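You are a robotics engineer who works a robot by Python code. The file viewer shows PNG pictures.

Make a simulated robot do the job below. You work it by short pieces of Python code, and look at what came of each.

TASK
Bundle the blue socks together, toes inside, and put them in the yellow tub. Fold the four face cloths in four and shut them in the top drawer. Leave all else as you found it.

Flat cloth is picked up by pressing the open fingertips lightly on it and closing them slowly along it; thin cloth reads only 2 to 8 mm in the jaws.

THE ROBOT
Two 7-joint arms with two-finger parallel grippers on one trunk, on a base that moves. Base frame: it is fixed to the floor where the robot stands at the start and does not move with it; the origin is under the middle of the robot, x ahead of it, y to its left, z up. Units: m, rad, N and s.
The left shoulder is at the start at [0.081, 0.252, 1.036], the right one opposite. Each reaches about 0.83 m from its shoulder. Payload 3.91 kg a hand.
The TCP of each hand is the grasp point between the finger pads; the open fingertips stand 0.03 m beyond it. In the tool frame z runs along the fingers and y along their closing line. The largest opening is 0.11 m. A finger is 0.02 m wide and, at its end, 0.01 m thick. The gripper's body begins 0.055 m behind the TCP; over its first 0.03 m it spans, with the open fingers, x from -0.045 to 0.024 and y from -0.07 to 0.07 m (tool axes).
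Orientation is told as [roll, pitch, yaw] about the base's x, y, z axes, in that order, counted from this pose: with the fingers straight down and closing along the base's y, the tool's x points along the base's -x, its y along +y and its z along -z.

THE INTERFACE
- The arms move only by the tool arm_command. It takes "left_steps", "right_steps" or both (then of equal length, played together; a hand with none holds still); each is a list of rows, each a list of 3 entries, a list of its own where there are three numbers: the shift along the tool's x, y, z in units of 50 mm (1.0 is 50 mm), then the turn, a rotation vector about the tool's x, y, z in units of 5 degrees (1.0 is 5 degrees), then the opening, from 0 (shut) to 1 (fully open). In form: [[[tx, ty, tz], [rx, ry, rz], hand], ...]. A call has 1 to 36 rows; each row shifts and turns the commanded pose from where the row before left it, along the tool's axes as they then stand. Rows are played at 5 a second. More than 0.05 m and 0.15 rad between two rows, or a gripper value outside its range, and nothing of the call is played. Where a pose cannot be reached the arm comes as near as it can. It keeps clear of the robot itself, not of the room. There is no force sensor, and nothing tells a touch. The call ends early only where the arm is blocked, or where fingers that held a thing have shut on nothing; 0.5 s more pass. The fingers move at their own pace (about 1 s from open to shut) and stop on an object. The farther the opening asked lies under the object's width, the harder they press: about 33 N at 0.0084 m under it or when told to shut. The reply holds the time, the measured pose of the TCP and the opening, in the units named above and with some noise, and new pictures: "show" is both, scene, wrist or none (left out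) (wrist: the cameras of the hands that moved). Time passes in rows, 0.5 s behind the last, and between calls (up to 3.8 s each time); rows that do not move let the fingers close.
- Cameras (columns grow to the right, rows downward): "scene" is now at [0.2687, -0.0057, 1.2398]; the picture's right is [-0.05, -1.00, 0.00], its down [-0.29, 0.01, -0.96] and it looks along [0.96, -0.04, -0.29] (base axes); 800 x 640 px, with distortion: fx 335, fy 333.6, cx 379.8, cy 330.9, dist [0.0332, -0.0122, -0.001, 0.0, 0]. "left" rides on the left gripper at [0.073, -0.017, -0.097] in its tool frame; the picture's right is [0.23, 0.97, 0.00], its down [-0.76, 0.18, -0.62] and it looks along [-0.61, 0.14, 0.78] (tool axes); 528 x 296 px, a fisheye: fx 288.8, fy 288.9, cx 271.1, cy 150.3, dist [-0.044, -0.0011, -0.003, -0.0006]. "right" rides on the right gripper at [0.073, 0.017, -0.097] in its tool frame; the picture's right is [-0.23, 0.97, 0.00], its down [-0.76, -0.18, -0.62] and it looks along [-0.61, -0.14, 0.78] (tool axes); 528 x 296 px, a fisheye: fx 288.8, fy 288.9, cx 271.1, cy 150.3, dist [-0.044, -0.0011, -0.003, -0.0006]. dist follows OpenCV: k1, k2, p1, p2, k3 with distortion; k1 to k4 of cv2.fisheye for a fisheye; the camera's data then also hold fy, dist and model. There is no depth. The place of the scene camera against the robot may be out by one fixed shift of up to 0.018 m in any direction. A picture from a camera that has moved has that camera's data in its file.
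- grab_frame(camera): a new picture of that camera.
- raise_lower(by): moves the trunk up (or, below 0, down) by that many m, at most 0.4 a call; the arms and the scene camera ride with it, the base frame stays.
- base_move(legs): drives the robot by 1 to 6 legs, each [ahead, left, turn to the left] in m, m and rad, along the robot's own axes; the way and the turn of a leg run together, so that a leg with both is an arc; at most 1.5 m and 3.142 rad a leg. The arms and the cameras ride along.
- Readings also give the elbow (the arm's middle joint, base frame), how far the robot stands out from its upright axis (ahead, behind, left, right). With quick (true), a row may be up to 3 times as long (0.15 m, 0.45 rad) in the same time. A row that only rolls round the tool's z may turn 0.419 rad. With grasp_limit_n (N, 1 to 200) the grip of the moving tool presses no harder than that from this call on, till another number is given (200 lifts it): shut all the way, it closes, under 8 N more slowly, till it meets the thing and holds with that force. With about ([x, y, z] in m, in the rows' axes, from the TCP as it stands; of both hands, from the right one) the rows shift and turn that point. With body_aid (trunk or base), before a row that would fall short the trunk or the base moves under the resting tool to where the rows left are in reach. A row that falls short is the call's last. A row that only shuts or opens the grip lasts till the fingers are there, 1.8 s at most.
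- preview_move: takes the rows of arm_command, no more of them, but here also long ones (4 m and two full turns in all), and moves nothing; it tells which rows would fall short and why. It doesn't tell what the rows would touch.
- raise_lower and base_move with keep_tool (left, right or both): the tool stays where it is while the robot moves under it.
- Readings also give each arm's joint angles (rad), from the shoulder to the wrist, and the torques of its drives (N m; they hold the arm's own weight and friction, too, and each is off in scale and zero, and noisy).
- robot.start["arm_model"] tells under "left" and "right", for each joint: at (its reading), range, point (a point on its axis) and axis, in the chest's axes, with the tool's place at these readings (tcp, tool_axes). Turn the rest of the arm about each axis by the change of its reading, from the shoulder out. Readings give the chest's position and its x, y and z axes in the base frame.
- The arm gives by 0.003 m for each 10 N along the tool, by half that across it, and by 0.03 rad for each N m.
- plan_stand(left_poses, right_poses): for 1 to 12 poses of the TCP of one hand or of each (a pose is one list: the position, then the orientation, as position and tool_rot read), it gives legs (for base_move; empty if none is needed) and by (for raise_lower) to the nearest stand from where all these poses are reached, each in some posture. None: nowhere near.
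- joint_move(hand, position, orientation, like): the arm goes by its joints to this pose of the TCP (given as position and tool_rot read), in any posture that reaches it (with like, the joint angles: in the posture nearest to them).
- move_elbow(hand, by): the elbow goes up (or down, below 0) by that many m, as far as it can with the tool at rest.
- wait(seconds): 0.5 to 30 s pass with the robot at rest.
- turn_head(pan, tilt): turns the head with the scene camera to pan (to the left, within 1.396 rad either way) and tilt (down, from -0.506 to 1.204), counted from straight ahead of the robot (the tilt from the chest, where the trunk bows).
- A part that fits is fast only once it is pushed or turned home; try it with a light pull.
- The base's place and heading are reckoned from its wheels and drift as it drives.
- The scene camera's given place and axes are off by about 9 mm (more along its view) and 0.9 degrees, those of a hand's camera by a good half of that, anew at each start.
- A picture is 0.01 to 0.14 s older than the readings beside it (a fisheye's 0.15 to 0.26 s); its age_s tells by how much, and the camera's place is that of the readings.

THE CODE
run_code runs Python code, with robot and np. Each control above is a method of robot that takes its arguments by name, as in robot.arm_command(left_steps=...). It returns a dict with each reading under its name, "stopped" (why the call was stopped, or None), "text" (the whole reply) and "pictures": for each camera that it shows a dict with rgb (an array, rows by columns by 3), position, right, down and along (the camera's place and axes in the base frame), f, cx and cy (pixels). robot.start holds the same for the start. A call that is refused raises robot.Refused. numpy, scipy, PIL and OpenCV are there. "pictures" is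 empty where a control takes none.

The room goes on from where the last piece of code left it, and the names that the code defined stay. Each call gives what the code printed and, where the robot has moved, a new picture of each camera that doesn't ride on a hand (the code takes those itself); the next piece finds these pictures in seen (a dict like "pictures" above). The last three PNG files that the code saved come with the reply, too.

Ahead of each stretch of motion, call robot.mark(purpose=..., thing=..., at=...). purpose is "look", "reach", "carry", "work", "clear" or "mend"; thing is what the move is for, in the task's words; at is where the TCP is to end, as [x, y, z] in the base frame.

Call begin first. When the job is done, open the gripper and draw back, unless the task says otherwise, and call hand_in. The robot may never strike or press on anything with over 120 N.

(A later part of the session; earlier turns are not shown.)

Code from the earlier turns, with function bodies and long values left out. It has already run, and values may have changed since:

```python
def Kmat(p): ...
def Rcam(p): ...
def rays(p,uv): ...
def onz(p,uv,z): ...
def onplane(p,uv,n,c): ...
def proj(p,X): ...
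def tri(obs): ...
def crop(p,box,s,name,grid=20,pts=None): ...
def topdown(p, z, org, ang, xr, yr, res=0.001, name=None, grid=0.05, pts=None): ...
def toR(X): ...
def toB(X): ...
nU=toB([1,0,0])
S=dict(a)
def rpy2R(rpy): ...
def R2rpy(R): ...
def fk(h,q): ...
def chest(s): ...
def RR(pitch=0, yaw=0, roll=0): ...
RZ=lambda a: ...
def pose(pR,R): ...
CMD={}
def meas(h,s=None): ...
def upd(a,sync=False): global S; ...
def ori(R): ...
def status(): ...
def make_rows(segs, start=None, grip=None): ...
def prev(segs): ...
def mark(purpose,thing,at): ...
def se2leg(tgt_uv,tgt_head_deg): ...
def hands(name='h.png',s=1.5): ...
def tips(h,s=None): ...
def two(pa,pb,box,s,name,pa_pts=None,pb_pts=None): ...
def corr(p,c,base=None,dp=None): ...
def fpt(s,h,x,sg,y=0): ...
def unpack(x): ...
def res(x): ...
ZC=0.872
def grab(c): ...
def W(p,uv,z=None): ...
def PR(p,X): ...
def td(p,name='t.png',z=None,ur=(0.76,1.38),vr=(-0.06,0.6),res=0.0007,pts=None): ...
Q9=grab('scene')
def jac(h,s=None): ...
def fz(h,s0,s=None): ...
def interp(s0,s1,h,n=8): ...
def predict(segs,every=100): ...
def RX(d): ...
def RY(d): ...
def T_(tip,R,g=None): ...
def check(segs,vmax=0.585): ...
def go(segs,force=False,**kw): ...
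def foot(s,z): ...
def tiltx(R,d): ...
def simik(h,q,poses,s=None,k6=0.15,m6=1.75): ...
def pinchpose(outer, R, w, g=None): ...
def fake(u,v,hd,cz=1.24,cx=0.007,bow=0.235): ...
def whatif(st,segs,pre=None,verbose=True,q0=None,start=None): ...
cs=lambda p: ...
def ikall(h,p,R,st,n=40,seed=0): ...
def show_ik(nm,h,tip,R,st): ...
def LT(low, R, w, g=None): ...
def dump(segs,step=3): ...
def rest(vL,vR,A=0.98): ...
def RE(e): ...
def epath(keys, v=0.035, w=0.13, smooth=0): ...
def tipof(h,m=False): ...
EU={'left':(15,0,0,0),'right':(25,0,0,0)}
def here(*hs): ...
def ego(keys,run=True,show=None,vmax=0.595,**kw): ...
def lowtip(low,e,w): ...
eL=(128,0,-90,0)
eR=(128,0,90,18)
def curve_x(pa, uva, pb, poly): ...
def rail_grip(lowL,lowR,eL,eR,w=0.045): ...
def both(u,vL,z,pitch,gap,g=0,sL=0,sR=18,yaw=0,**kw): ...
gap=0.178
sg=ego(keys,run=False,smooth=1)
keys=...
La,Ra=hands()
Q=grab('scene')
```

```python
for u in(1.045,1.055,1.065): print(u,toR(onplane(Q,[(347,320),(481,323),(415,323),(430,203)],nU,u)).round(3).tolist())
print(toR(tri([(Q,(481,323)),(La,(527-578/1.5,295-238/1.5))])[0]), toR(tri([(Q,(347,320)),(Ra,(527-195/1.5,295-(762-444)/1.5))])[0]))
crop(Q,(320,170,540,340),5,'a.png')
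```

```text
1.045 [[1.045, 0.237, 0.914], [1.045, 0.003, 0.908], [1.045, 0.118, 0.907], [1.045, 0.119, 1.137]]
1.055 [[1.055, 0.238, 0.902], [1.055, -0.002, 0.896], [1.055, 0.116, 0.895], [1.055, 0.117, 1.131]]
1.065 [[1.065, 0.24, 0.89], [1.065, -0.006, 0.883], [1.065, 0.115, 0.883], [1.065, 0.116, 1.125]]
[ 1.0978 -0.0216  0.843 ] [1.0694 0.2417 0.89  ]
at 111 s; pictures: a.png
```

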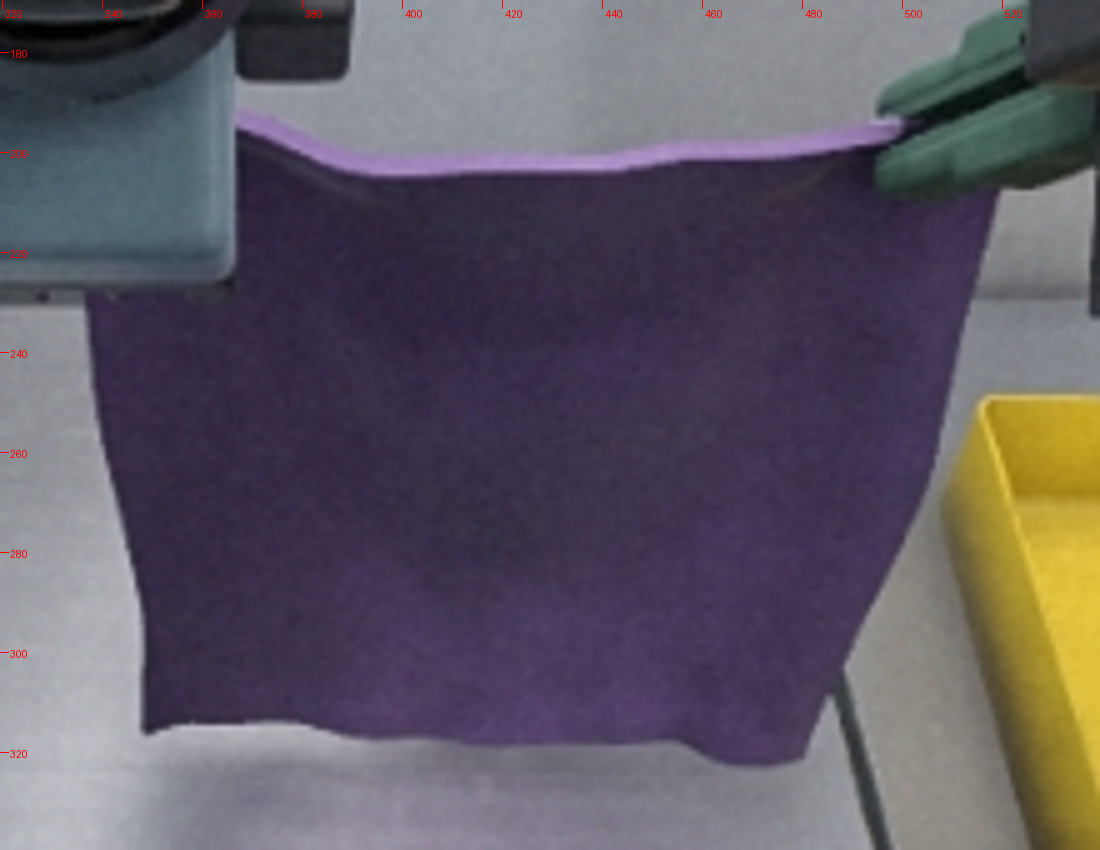

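```python
g2=gap+0.003
keys=[both(1.062,0.215,1.113,45,g2,v=0.015),both(1.165,0.215,1.003,36,g2,v=0.018)]
predict(ego(keys,run=False,smooth=1))
mark('work','fold the purple face cloth',[1.06,0.215,0.91])
ego(keys,smooth=1); status()
La,Ra=hands(); Q=grab('scene'); td(Q,ur=(0.95,1.3),vr=(-0.08,0.35),res=0.0005)
```

```text
left 12 rows; elbow end [0.8833 0.4795 1.2271] vmax 0.522 zmin 1.227 wrist [1.0356 0.2151 1.1809] q [ 1.79  0.22 -1.72  1.37  0.98 -1.2  -0.26] err 0.0000
right 12 rows; elbow end [ 0.8381 -0.2358  1.2861] vmax -0.236 zmin 1.286 wrist [ 1.042  -0.034   1.1723] q [ 2.03  0.6  -2.11  1.58  1.31 -0.56 -0.48] err 0.0001
t 114.1 base [0.5258 0.1851] head -0.1 chest [0.5331 0.1831 1.2397] bow 0.24 out [0.65, 0.28, 0.36, 0.5] trunk [-0.488, 0.027]
left [1.1491 0.2156 1.0271] fing [ 0.59  0.   -0.81] close [0.81 0.   0.59] w 0.0027 elb [0.8835 0.478  1.2259] q [ 1.79  0.22 -1.72  1.36  0.98 -1.2  -0.27] cmd-meas [-0.0018 -0.0006  0.0002]
right [1.1497 0.0244 1.0264] fing [ 0.56  0.31 -0.77] close [-0.81 -0.   -0.59] w 0.004 elb [ 0.8385 -0.2352  1.2862] q [ 2.04  0.6  -2.11  1.57  1.32 -0.56 -0.48] cmd-meas [-0.0015  0.0003 -0.0003]
at 115 s; pictures: scene, h.png, t.png
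```

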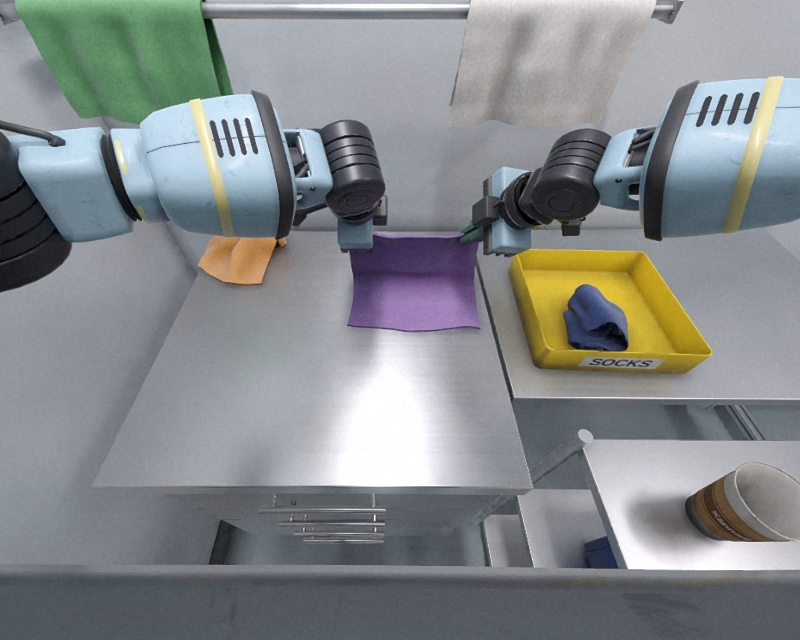

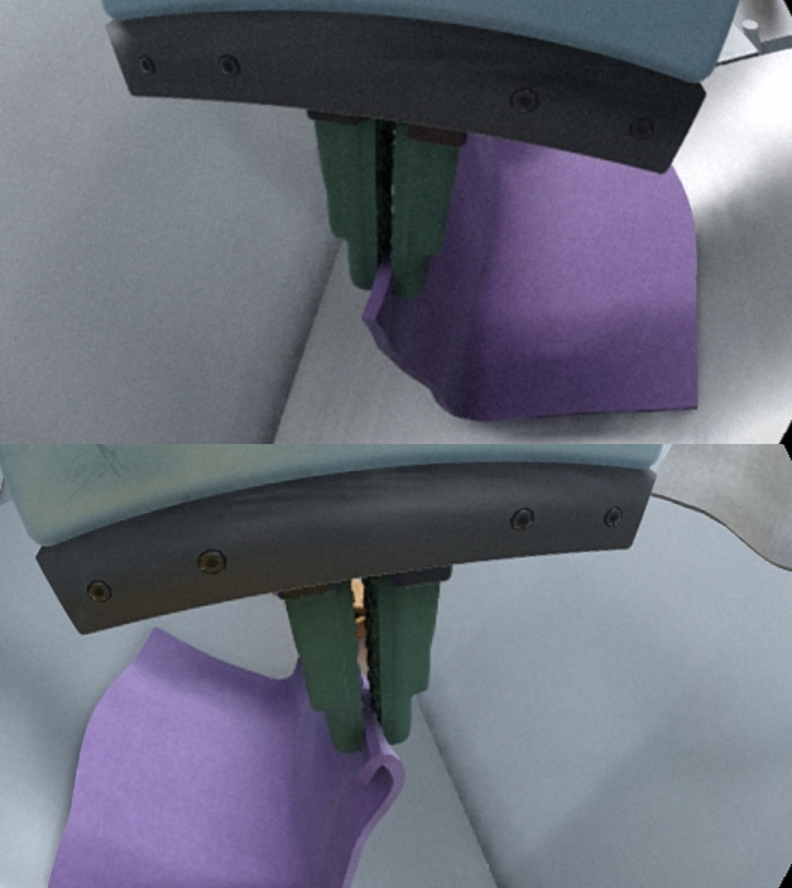

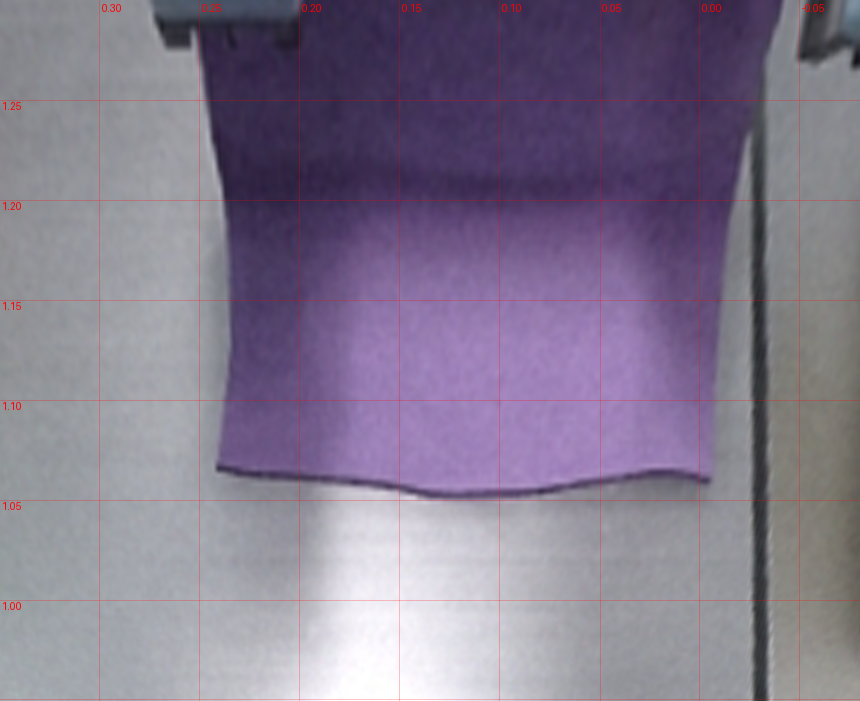

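```python
keys=[both(1.115,0.213,0.955,38,g2,v=0.016),both(1.068,0.212,0.89,38,g2,v=0.014)]
predict(ego(keys,run=False,smooth=1))
ego(keys,smooth=1); status()
La,Ra=hands(); Q=grab('scene'); td(Q,ur=(0.95,1.3),vr=(-0.08,0.35),res=0.0005,z=ZC+0.007)
```

```text
left 11 rows; elbow end [0.873  0.4972 1.1651] vmax 0.497 zmin 1.165 wrist [0.9325 0.212  1.0634] q [ 1.62  0.27 -1.86  1.68  0.65 -1.26  0.12] err 0.0001
right 11 rows; elbow end [ 0.8136 -0.2757  1.205 ] vmax -0.240 zmin 1.205 wrist [ 0.9391 -0.037   1.0549] q [ 1.75  0.75 -2.06  1.88  0.56 -0.65  0.06] err 0.0001
t 117.3 base [0.5258 0.1851] head -0.1 chest [0.534  0.1832 1.2386] bow 0.24 out [0.55, 0.28, 0.38, 0.54] trunk [-0.488, 0.027]
left [1.0509 0.2123 0.9132] fing [ 0.62  0.   -0.79] close [0.79 0.   0.62] w 0.0027 elb [0.8747 0.4972 1.1648] q [ 1.62  0.27 -1.86  1.68  0.65 -1.26  0.12] cmd-meas [-0.0013 -0.0003  0.0004]
right [1.0514 0.021  0.9129] fing [ 0.59  0.3  -0.75] close [-0.79 -0.   -0.62] w 0.004 elb [ 0.8146 -0.2755  1.205 ] q [ 1.75  0.75 -2.06  1.88  0.56 -0.66  0.05] cmd-meas [-0.001   0.0007 -0.0004]
at 117 s; pictures: scene, h.png, t.png
```

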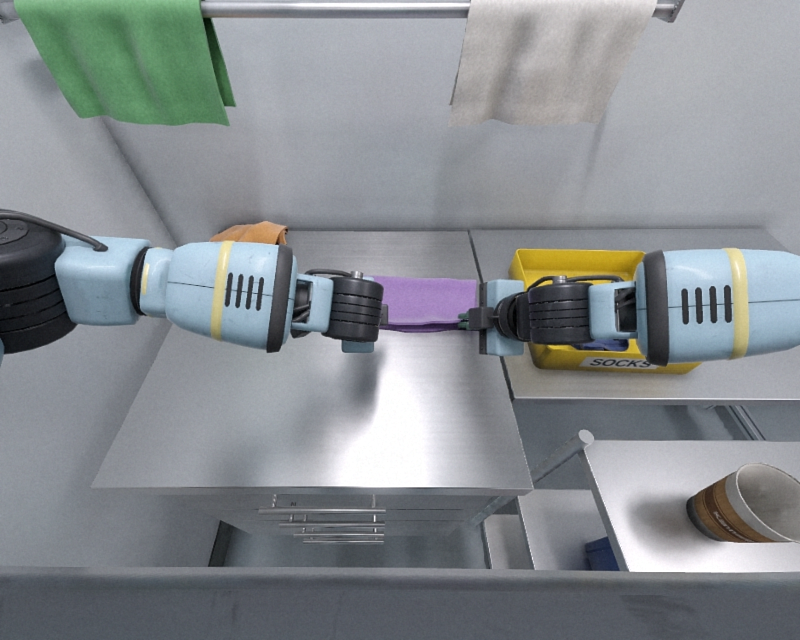

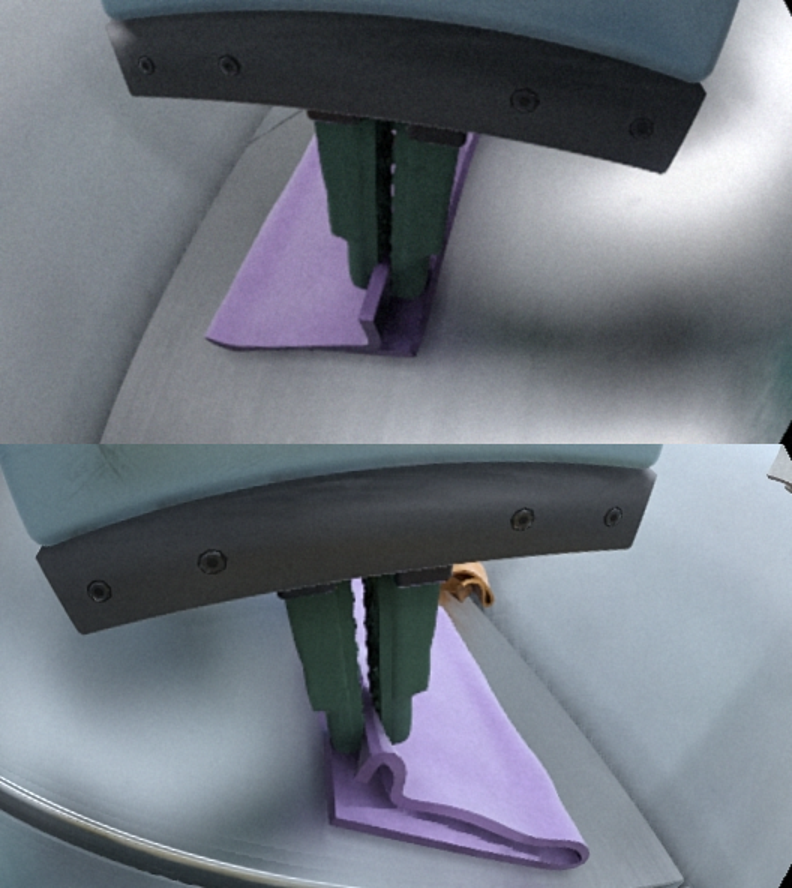

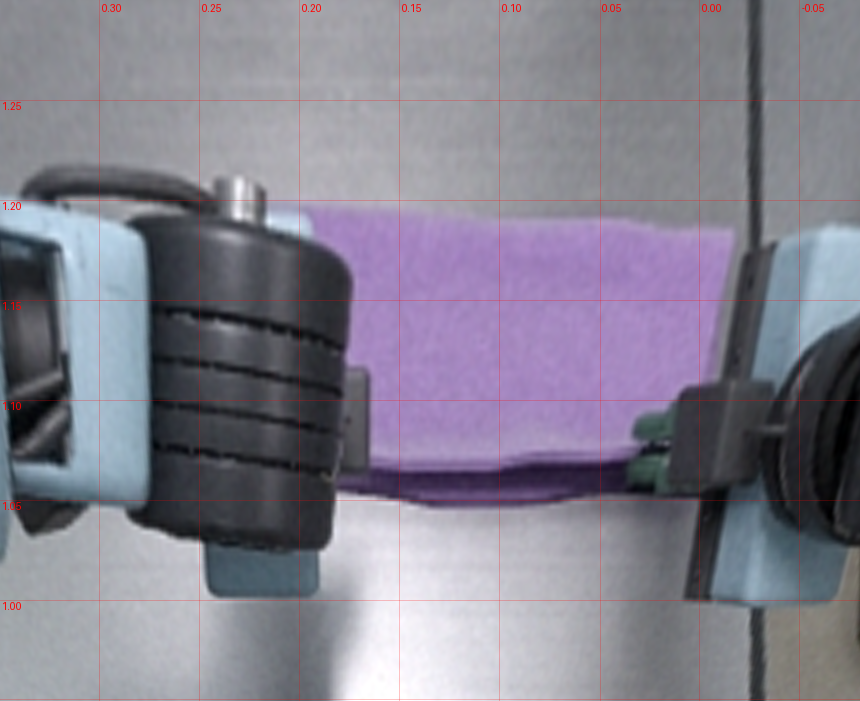

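```python
def release_keys(w=0.022,back=0.03):
    k1={};k2={}
    for h in('left','right'):
        R=CMD[h][1]; y=R[:,1]*np.sign(R[2,1]); t=tipof(h)+y*(w/2-0.002); b=-R[:,2].copy(); b[2]=0; b/=np.linalg.norm(b)
        k1[h]=(t,EU[h],w/0.11); k2[h]=(t+b*back+[0,0,0.012],EU[h],w/0.11)
    return [dict(k1,n=3),dict(k2,v=0.012)]
mark('clear','purple face cloth',[1.1,0.38,1.0])
keys=release_keys()+[dict(left=([1.16,0.385,0.99],(25,0,0,0),0.4),right=([1.1,0.06,1.02],(22,0,0,0),0.3))]
predict(ego(keys,run=False)); ego(keys); status()
La,Ra=hands(); Q=grab('scene'); td(Q,ur=(0.95,1.3),vr=(-0.08,0.35),res=0.0005,z=ZC+0.007)
```

```text
left 20 rows; elbow end [0.8411 0.5949 1.1778] vmax 0.595 zmin 1.166 wrist [1.0669 0.385  1.1894] q [ 1.6   0.59 -1.37  1.45  1.06 -1.34  0.87] err 0.0001
right 20 rows; elbow end [ 0.8591 -0.2033  1.2523] vmax -0.203 zmin 1.206 wrist [1.0175 0.06   1.224 ] q [ 1.88  0.51 -1.7   1.64  1.27 -1.32  1.19] err 0.0001
t 121.8 base [0.5257 0.1851] head -0.1 chest [0.5332 0.1832 1.2396] bow 0.24 out [0.64, 0.28, 0.48, 0.46] trunk [-0.488, 0.027]
left [1.1486 0.3851 1.0173] fing [ 0.42 -0.   -0.91] close [ 0.  1. -0.] w 0.043 elb [0.8406 0.5934 1.1781] q [ 1.59  0.58 -1.37  1.44  1.06 -1.34  0.87] cmd-meas [-0.0013 -0.0001 -0.0001]
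right [1.09   0.0599 1.0473] fing [ 0.38  0.   -0.93] close [-0.  1.  0.] w 0.034 elb [ 0.8588 -0.2027  1.25  ] q [ 1.87  0.5  -1.69  1.63  1.26 -1.32  1.18] cmd-meas [-0.0012  0.0001  0.0005]
at 122 s; pictures: scene, h.png, t.png
```

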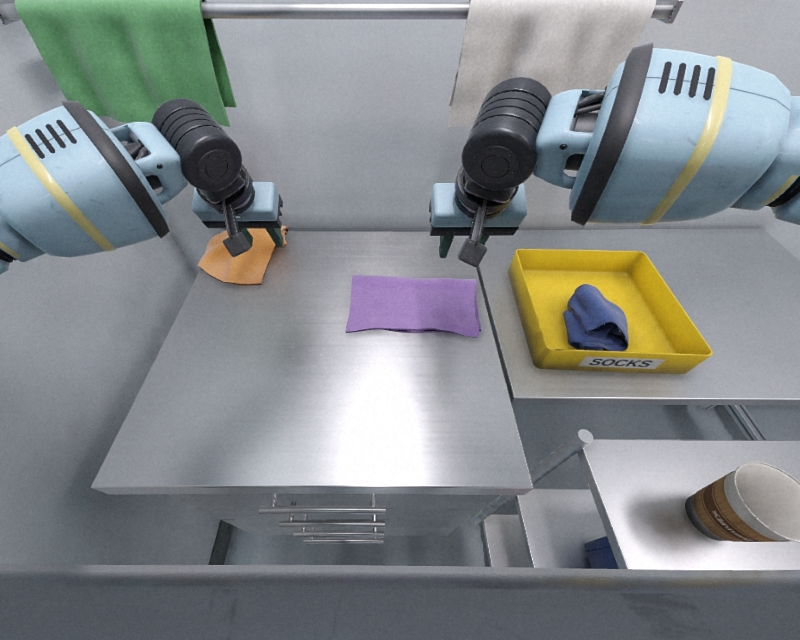

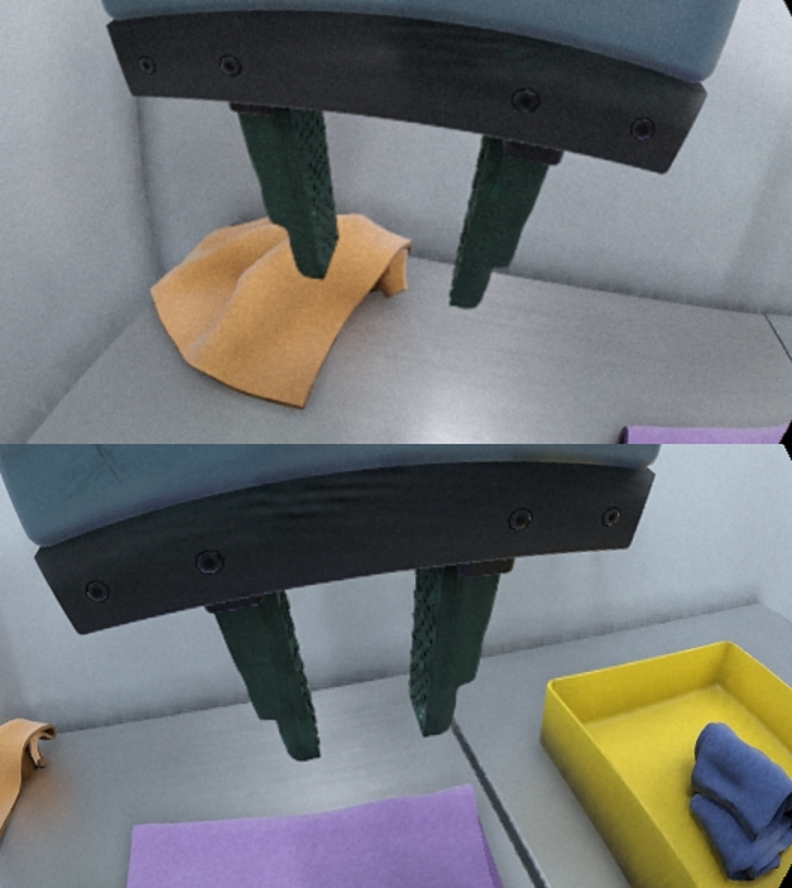

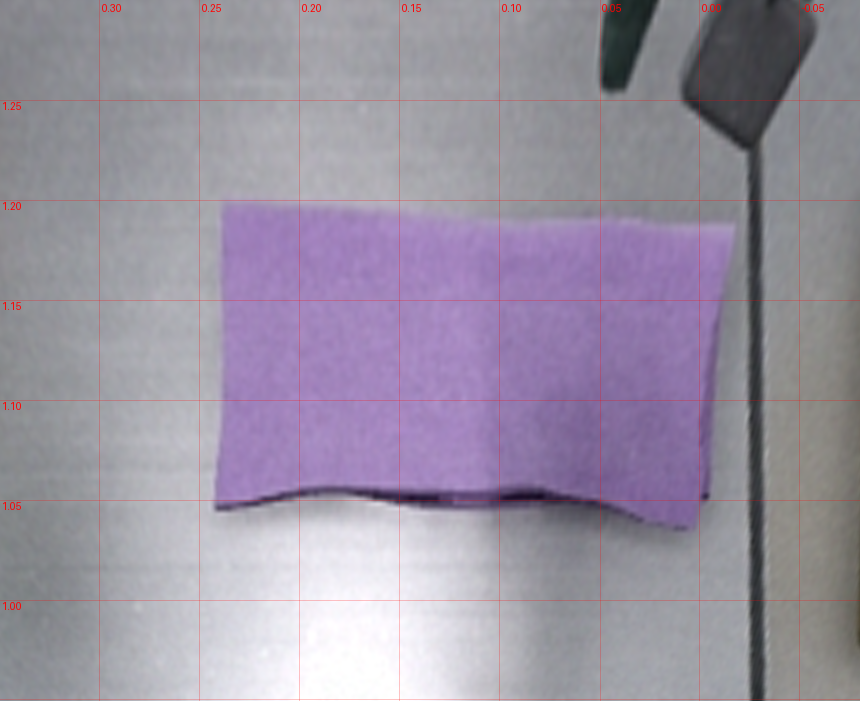

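```python
ZH={'left':0.873,'right':0.872}
def edge_tip(h,pt,e,w,sg_out,press=0.0015):
    # tip centre such that the outer finger (side sg_out of tool y) has its pad's lower edge over pt and touches the top
    R=RE(e); y=R[:,1]*sg_out
    low=min((R[:,0]*a+y*b)[2] for a in(-0.009,0.009) for b in(0,0.007))
    return np.r_[pt[:2],ZH[h]-press-low]-y*w/2
def edge_pinch(h,pt,e,e2,w,sg_out,via=None,inward=None,press=0.0015):
    t=edge_tip(h,pt,e,w,sg_out,press)
    keys=(via or [])+[{h:(t+[0,0,0.035],e,w/0.11)},{h:(t+[0,0,0.008],e,w/0.11),'v':0.015}]
    ego(keys,smooth=1); s0=dict(S)
    ego([{h:(t,e,w/0.11),'v':0.005}]); print('touch N',round(fz(h,s0),1),meas(h)[0]-CMD[h][0]); return t,s0
e1=(20,0,0,-10)
mark('reach','purple face cloth',[1.112,0.23,0.905])
t,s0=edge_pinch('right',np.array([1.122,0.2435]),e1,None,0.036,1); print(t); status()
La,Ra=hands()
```

```text
touch N 7.3 [ 0.0011 -0.0018  0.0034]
[1.1209 0.2258 0.8777]
t 124.8 base [0.5257 0.185 ] head -0.1 chest [0.5326 0.1826 1.2394] bow 0.24 out [0.64, 0.28, 0.48, 0.32] trunk [-0.488, 0.027]
left [1.1477 0.385  1.0166] fing [ 0.42 -0.   -0.91] close [ 0.  1. -0.] w 0.043 elb [0.8409 0.5934 1.1771] q [ 1.59  0.58 -1.37  1.44  1.06 -1.34  0.87] cmd-meas [-0.0003 -0.      0.0006]
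right [1.1119 0.2292 0.9088] fing [ 0.34 -0.18 -0.92] close [ 0.06  0.98 -0.17] w 0.0357 elb [0.8657 0.0287 1.1679] q [ 1.62 -0.21 -1.83  0.78  1.19 -1.28  1.16] cmd-meas [-0.0011  0.0018 -0.0034]
at 125 s; pictures: scene, h.png
```

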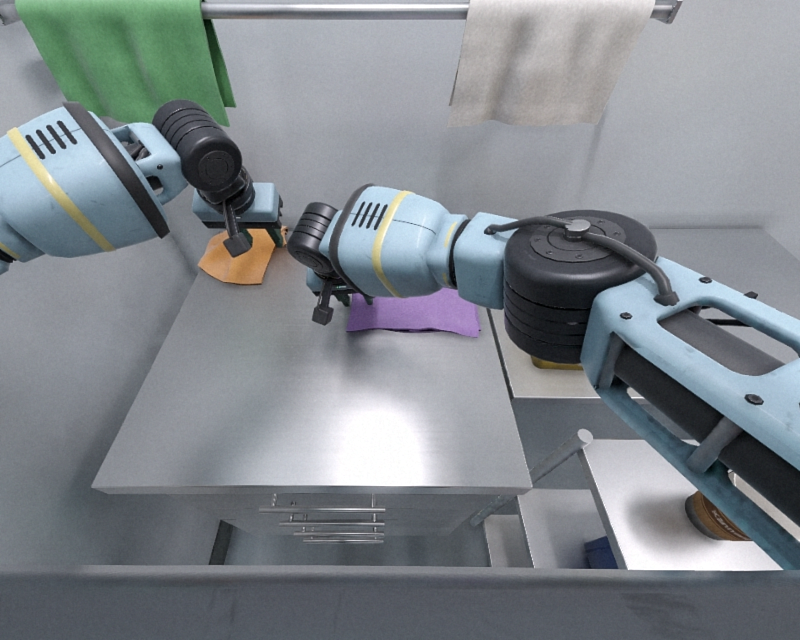

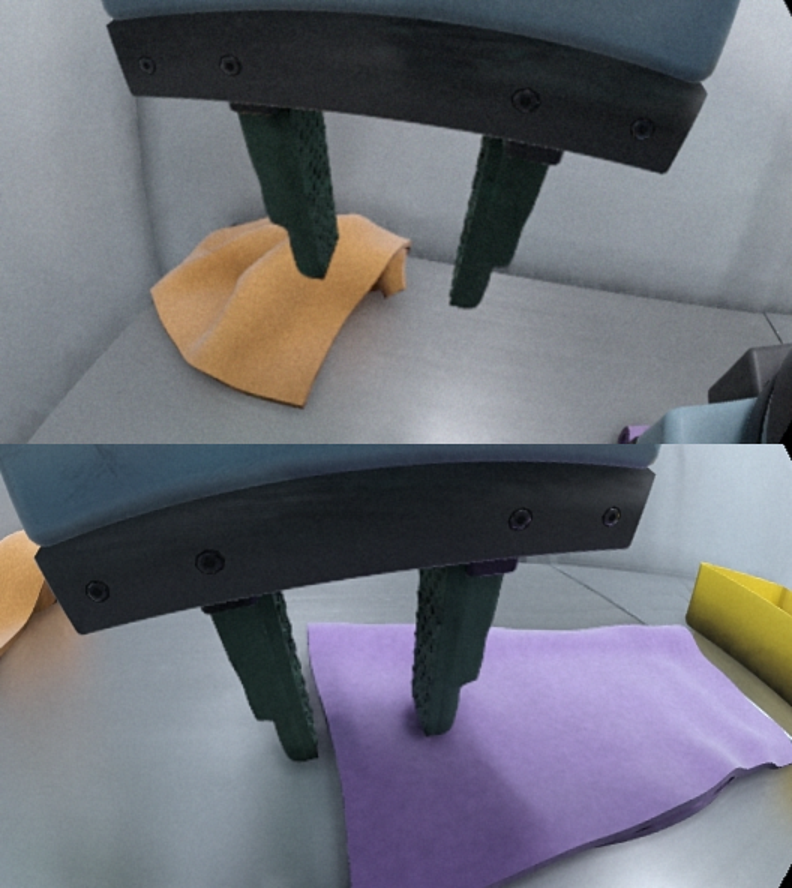

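```python
def close_keys(h,t,e,e2,w,sg_out,wend=0.008,n=6,dz=0.0):
    R=RE(e); inner=t-R[:,1]*sg_out*w/2+[0,0,dz]; keys=[]
    e=np.array(e,float); e2=np.array(e2,float)
    for i in range(1,n+1):
        f=i/n; ei=e+(e2-e)*min(1,f*1.6); wi=w*(1-f)
        keys.append({h:(inner+RE(ei)[:,1]*sg_out*max(wi,wend)/2,tuple(ei),wi/0.11)})
    return keys+[dict(keys[-1],n=3)]
e2=(20,0,0,-19)
ego(close_keys('right',t,e1,e2,0.036,1,dz=0.0005)); print(S['right_gripper_width'],round(fz('right',s0),1),tipof('right',1))
mark('work','fold the purple face cloth',[1.112,0.02,0.915])
ego([dict(right=([1.122,0.195,0.925],(20,0,0,-8),0),v=0.012)]); status()
La,Ra=hands()
```

```text
0.0085 3.4 [1.1217 0.2111 0.8801]
t 133.9 base [0.5258 0.1851] head -0.1 chest [0.5334 0.183  1.2396] bow 0.24 out [0.64, 0.28, 0.48, 0.31] trunk [-0.488, 0.027]
left [1.1486 0.3853 1.0171] fing [ 0.42 -0.   -0.91] close [-0.  1. -0.] w 0.043 elb [0.8408 0.5935 1.1781] q [ 1.59  0.58 -1.37  1.44  1.06 -1.34  0.87] cmd-meas [-0.0013 -0.0003  0.0001]
right [1.1128 0.1991 0.9516] fing [ 0.34 -0.14 -0.93] close [ 0.05  0.99 -0.13] w 0.0083 elb [ 0.875  -0.0286  1.155 ] q [ 1.56 -0.03 -1.5   1.04  0.94 -1.48  1.13] cmd-meas [-0.0009  0.0001  0.0013]
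at 134 s; pictures: scene, h.png
```

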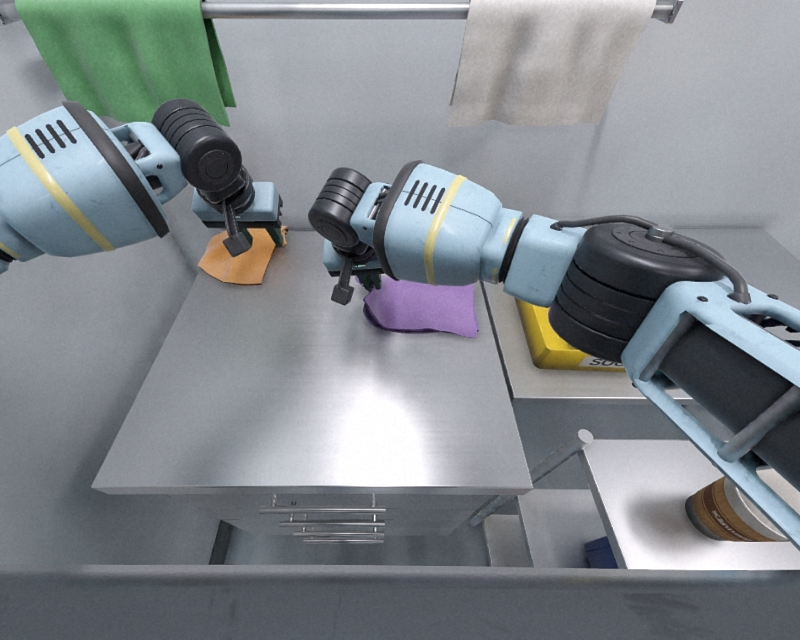

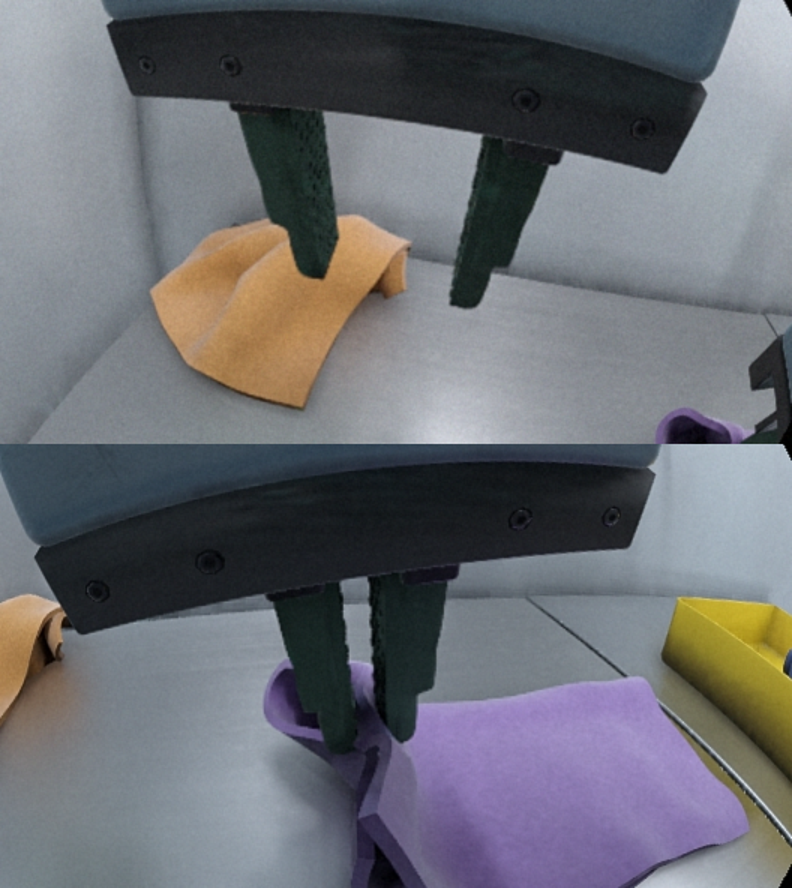

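```python
keys=[dict(right=([1.122,0.155,0.955],(20,0,0,0),0),v=0.016),dict(right=([1.121,0.105,0.96],(20,0,0,8),0),v=0.016),dict(right=([1.12,0.06,0.937],(20,0,0,15),0),v=0.016),dict(right=([1.119,0.028,0.903],(20,0,0,18),0),v=0.012)]
ego(keys,smooth=1); status()
La,Ra=hands(); Q=grab('scene'); td(Q,ur=(0.98,1.28),vr=(-0.08,0.25),res=0.0004,z=ZC+0.01)
```

```text
t 137.6 base [0.5258 0.1851] head -0.1 chest [0.5332 0.1831 1.2399] bow 0.23 out [0.64, 0.28, 0.48, 0.5] trunk [-0.488, 0.027]
left [1.1487 0.3852 1.0172] fing [ 0.42 -0.   -0.91] close [ 0.  1. -0.] w 0.043 elb [0.8408 0.5935 1.1781] q [ 1.59  0.58 -1.37  1.44  1.06 -1.34  0.87] cmd-meas [-0.0013 -0.0002 -0.    ]
right [1.1106 0.0179 0.93  ] fing [ 0.33  0.3  -0.89] close [-0.1   0.95  0.29] w 0.008 elb [ 0.8152 -0.2412  1.121 ] q [ 1.36  0.63 -1.3   1.48  1.19 -1.07  0.76] cmd-meas [-0.0014  0.0008 -0.0002]
at 138 s; pictures: scene, h.png, t.png
```

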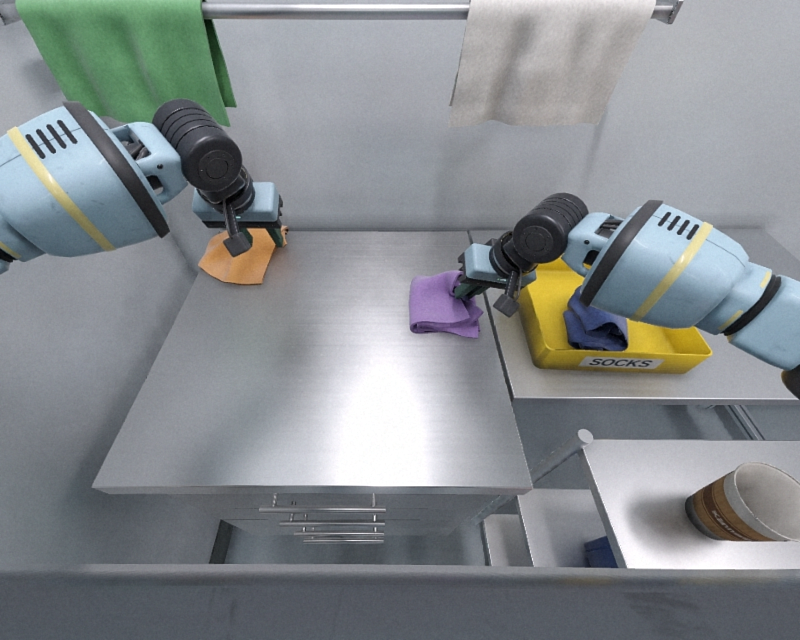

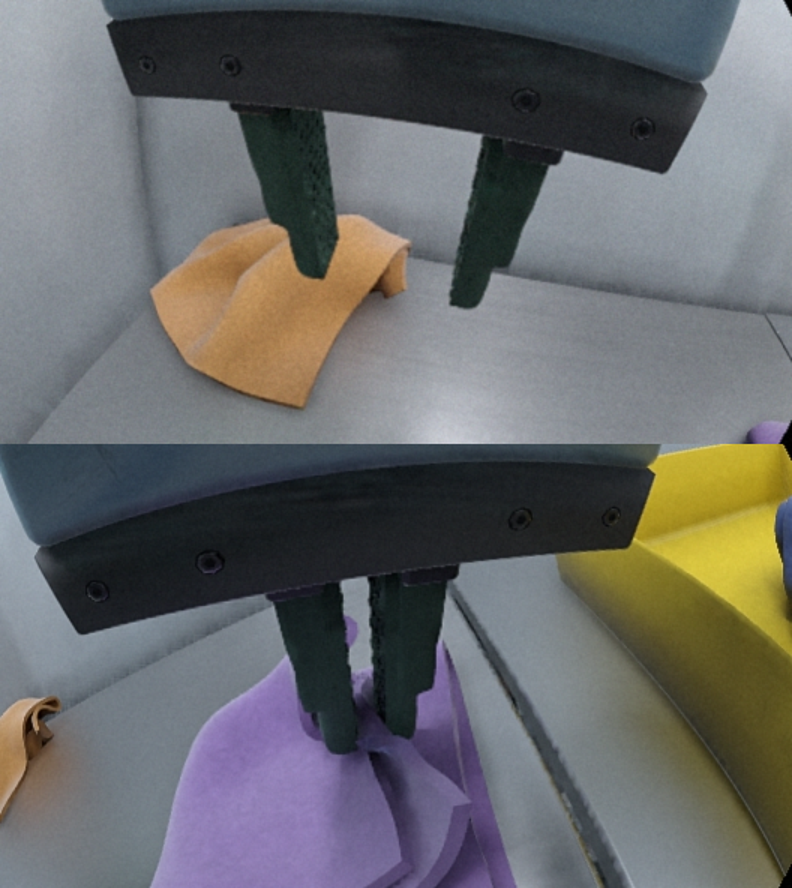

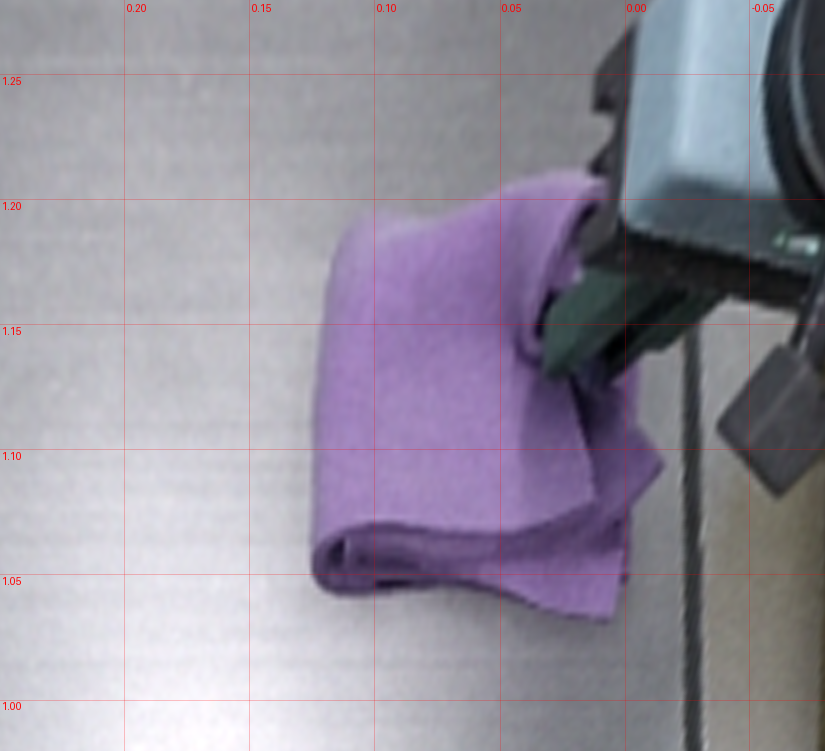

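```python
e=EU['right']
keys=[dict(right=([1.116,0.021,0.90],e,0),v=0.008),dict(right=([1.116,0.013,0.904],e,0.25),n=4),dict(right=([1.11,0.005,0.95],e,0.25),v=0.02),dict(right=([1.02,-0.04,1.03],(20,0,0,5),0.3))]
mark('clear','purple face cloth',[1.01,-0.04,1.06])
ego(keys); status()
La,Ra=hands(); Q=grab('scene'); td(Q,ur=(0.98,1.28),vr=(-0.08,0.25),res=0.0004,z=ZC+0.015)
```

```text
t 141.0 base [0.5258 0.1851] head -0.1 chest [0.5334 0.1832 1.2393] bow 0.24 out [0.64, 0.28, 0.48, 0.57] trunk [-0.488, 0.027]
left [1.1485 0.3853 1.0171] fing [ 0.42 -0.   -0.91] close [-0.  1. -0.] w 0.043 elb [0.8408 0.5935 1.1781] q [ 1.59  0.58 -1.37  1.44  1.06 -1.34  0.87] cmd-meas [-0.0012 -0.0003  0.0001]
right [ 1.011  -0.0423  1.0583] fing [ 0.34  0.08 -0.94] close [-0.03  1.    0.08] w 0.0333 elb [ 0.7773 -0.3117  1.1879] q [ 1.56  0.9  -1.26  2.02  1.21 -1.5   1.05] cmd-meas [-0.0013 -0.0003 -0.0002]
at 141 s; pictures: scene, h.png, t.png
```

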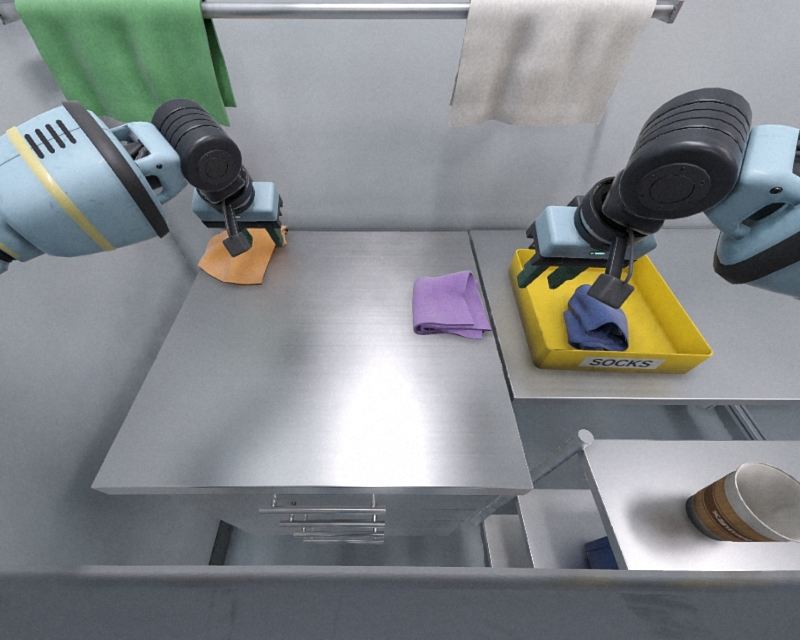

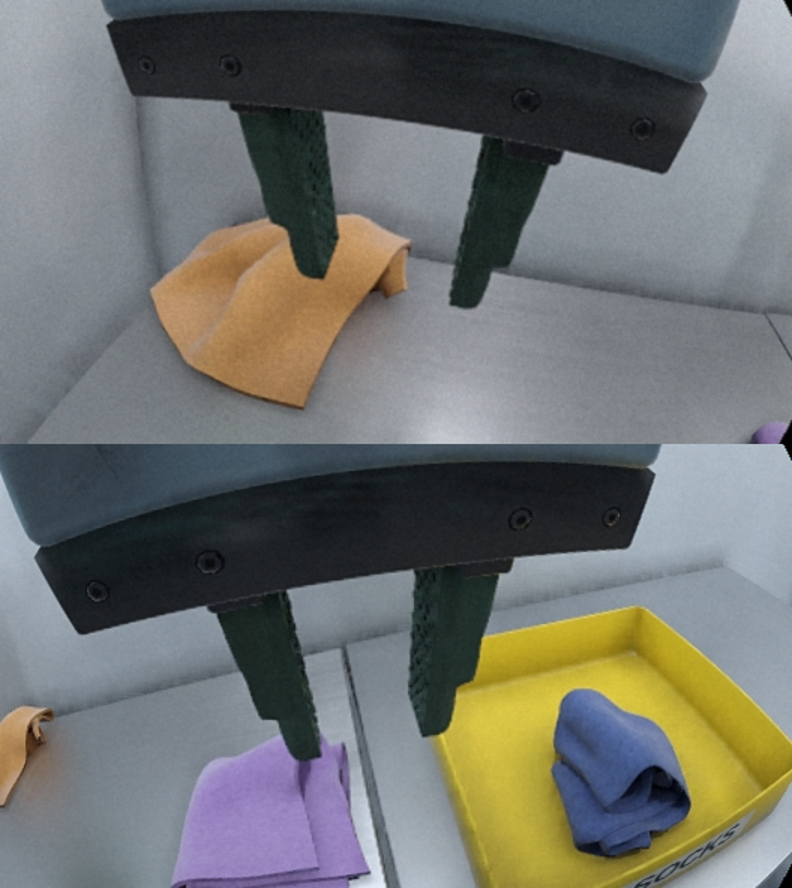

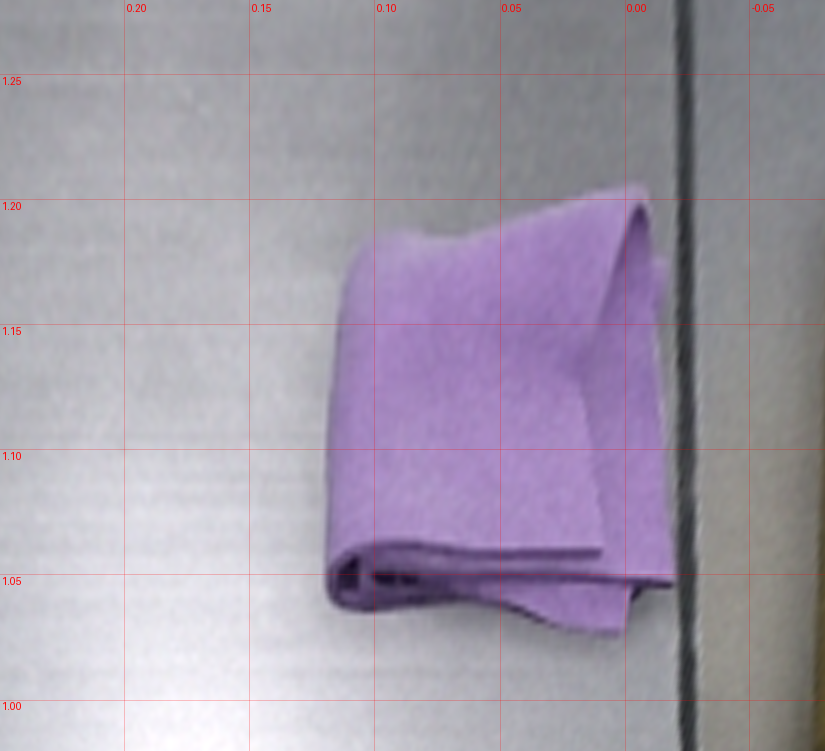

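```python
crop(La,(230,10,440,170),6,'a.png',grid=10)
crop(Q9,(190,210,300,295),10,'b.png',grid=10)
polyL=[(324.5,25),(321,40),(315,55),(306,70),(297,84),(285,96),(275,108),(265,122),(255,132)]
for uv in[(261.5,282.5),(263.5,275),(266.5,267),(270,258),(273,250),(276,241),(279,233)]: print(uv,*curve_x(Q9,uv,La,polyL))
print(toR(tri([(Q9,(261.5,282.5)),(La,(324.5,25))])[0]),toR(tri([(Q9,(197.3,264.7)),(La,(426.5,101))])[0]))
```

```text
(261.5, 282.5) [1.1809 0.4268 0.8717] 0.1
(263.5, 275) [1.2149 0.4329 0.8615] 0.0
(266.5, 267) [1.2423 0.4326 0.8601] 0.2
(270, 258) [1.2656 0.428  0.8663] 0.2
(273, 250) [1.2662 0.4158 0.8882] 0.2
(276, 241) [1.2676 0.4037 0.9112] 0.1
(279, 233) [1.2733 0.3945 0.9274] 0.1
[1.1782 0.4258 0.8742] [1.2327 0.5759 0.8732]
at 141 s; pictures: a.png, b.png
```

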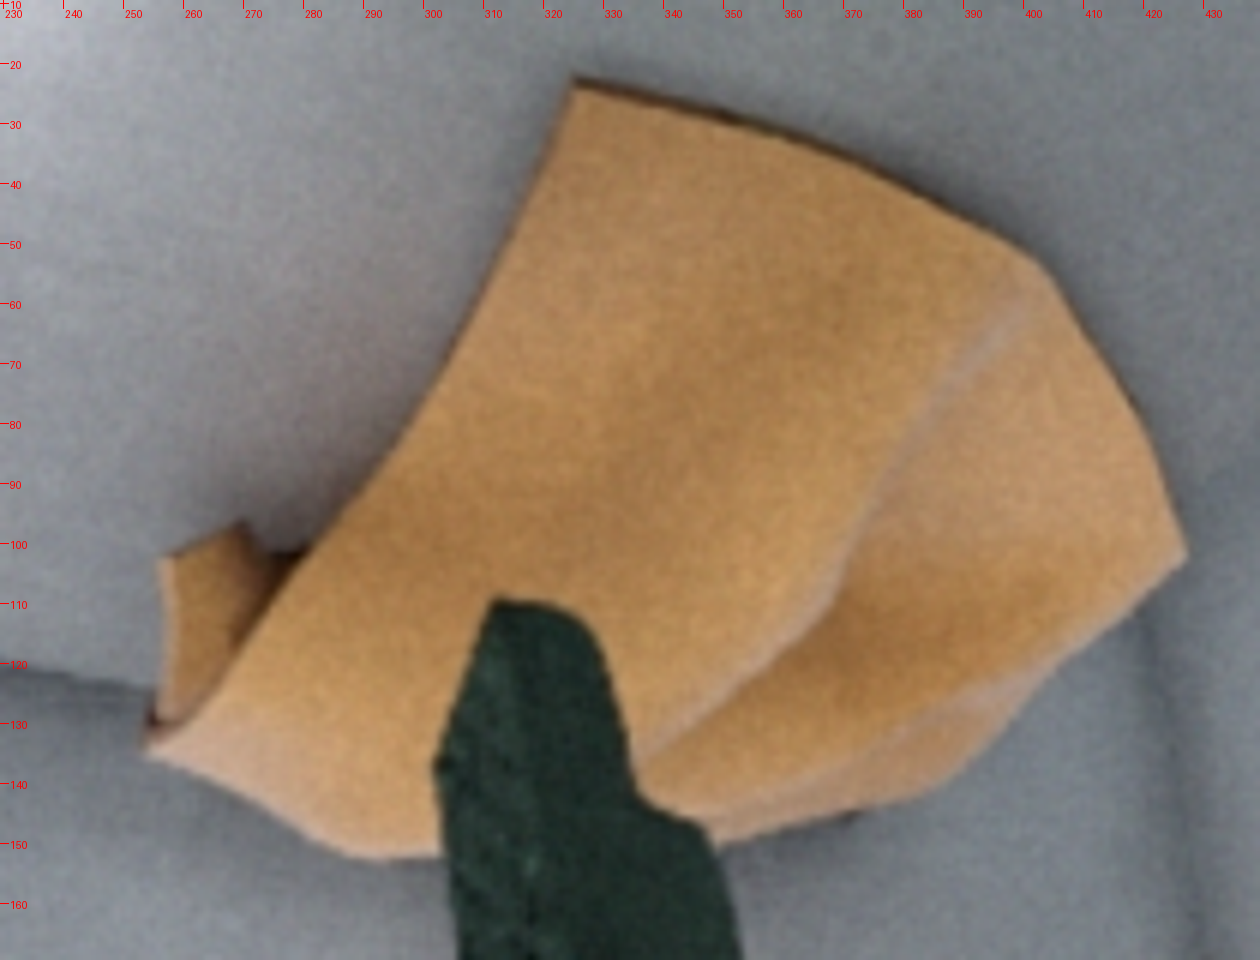

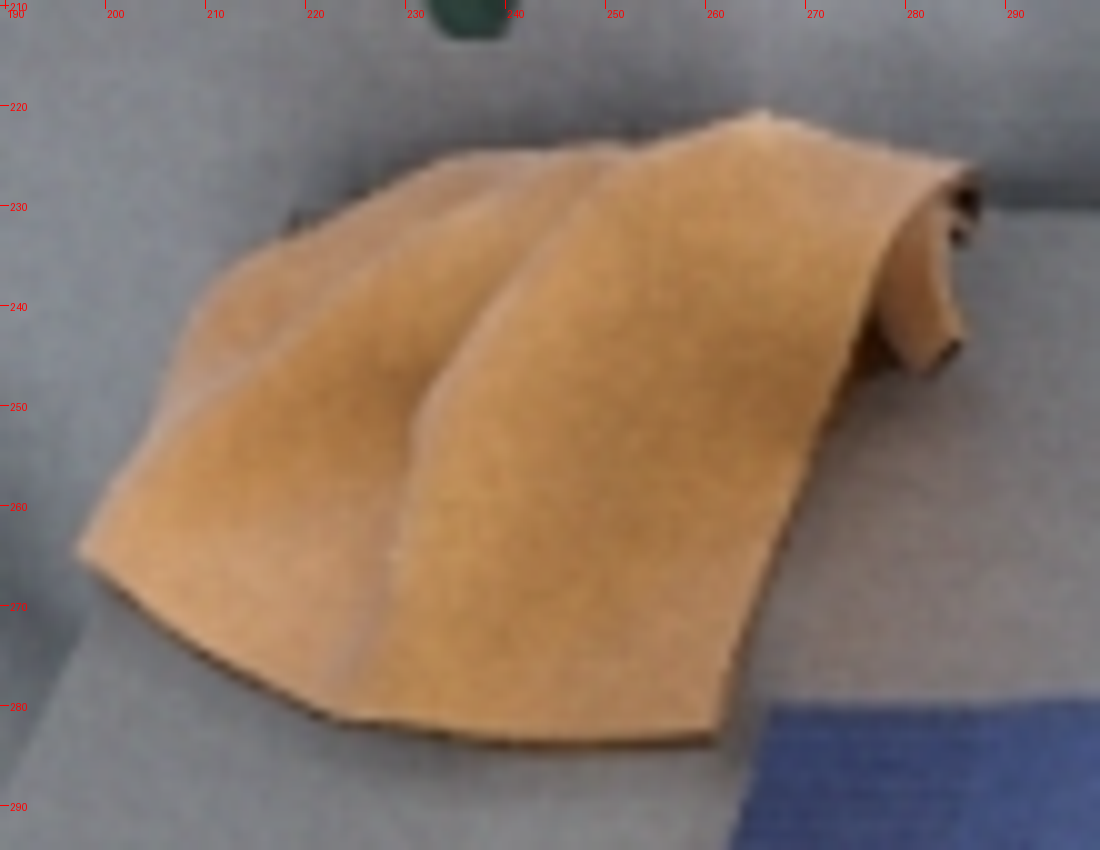

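```python
print(W(La,[(324.5,25),(321,40),(315,55),(306,70)],0.878))
e1=(22,0,0,7)
mark('reach','orange face cloth',[1.19,0.433,0.905])
t,s0=edge_pinch('left',np.array([1.202,0.4195]),e1,None,0.032,-1); print(t); status()
La,Ra=hands()
```

```text
[[1.1753 0.4249 0.878 ]
 [1.1925 0.4277 0.878 ]
 [1.2121 0.4285 0.878 ]
 [1.2345 0.4266 0.878 ]]
touch N 5.0 [0.0011 0.0004 0.0021]
[1.2013 0.4354 0.8775]
t 143.1 base [0.5258 0.1851] head -0.1 chest [0.5328 0.183  1.2398] bow 0.23 out [0.68, 0.28, 0.44, 0.57] trunk [-0.488, 0.027]
left [1.1912 0.4322 0.9072] fing [ 0.37  0.12 -0.92] close [-0.05  0.99  0.11] w 0.0318 elb [0.8511 0.5481 1.1399] q [ 1.48  0.44 -1.45  1.01  0.99 -1.16  0.7 ] cmd-meas [-0.0011 -0.0004 -0.0021]
right [ 1.0109 -0.042   1.0584] fing [ 0.34  0.08 -0.94] close [-0.03  1.    0.08] w 0.0333 elb [ 0.7773 -0.3117  1.1879] q [ 1.56  0.9  -1.26  2.01  1.21 -1.49  1.05] cmd-meas [-0.0012 -0.0006 -0.0003]
at 143 s; pictures: scene, h.png
```

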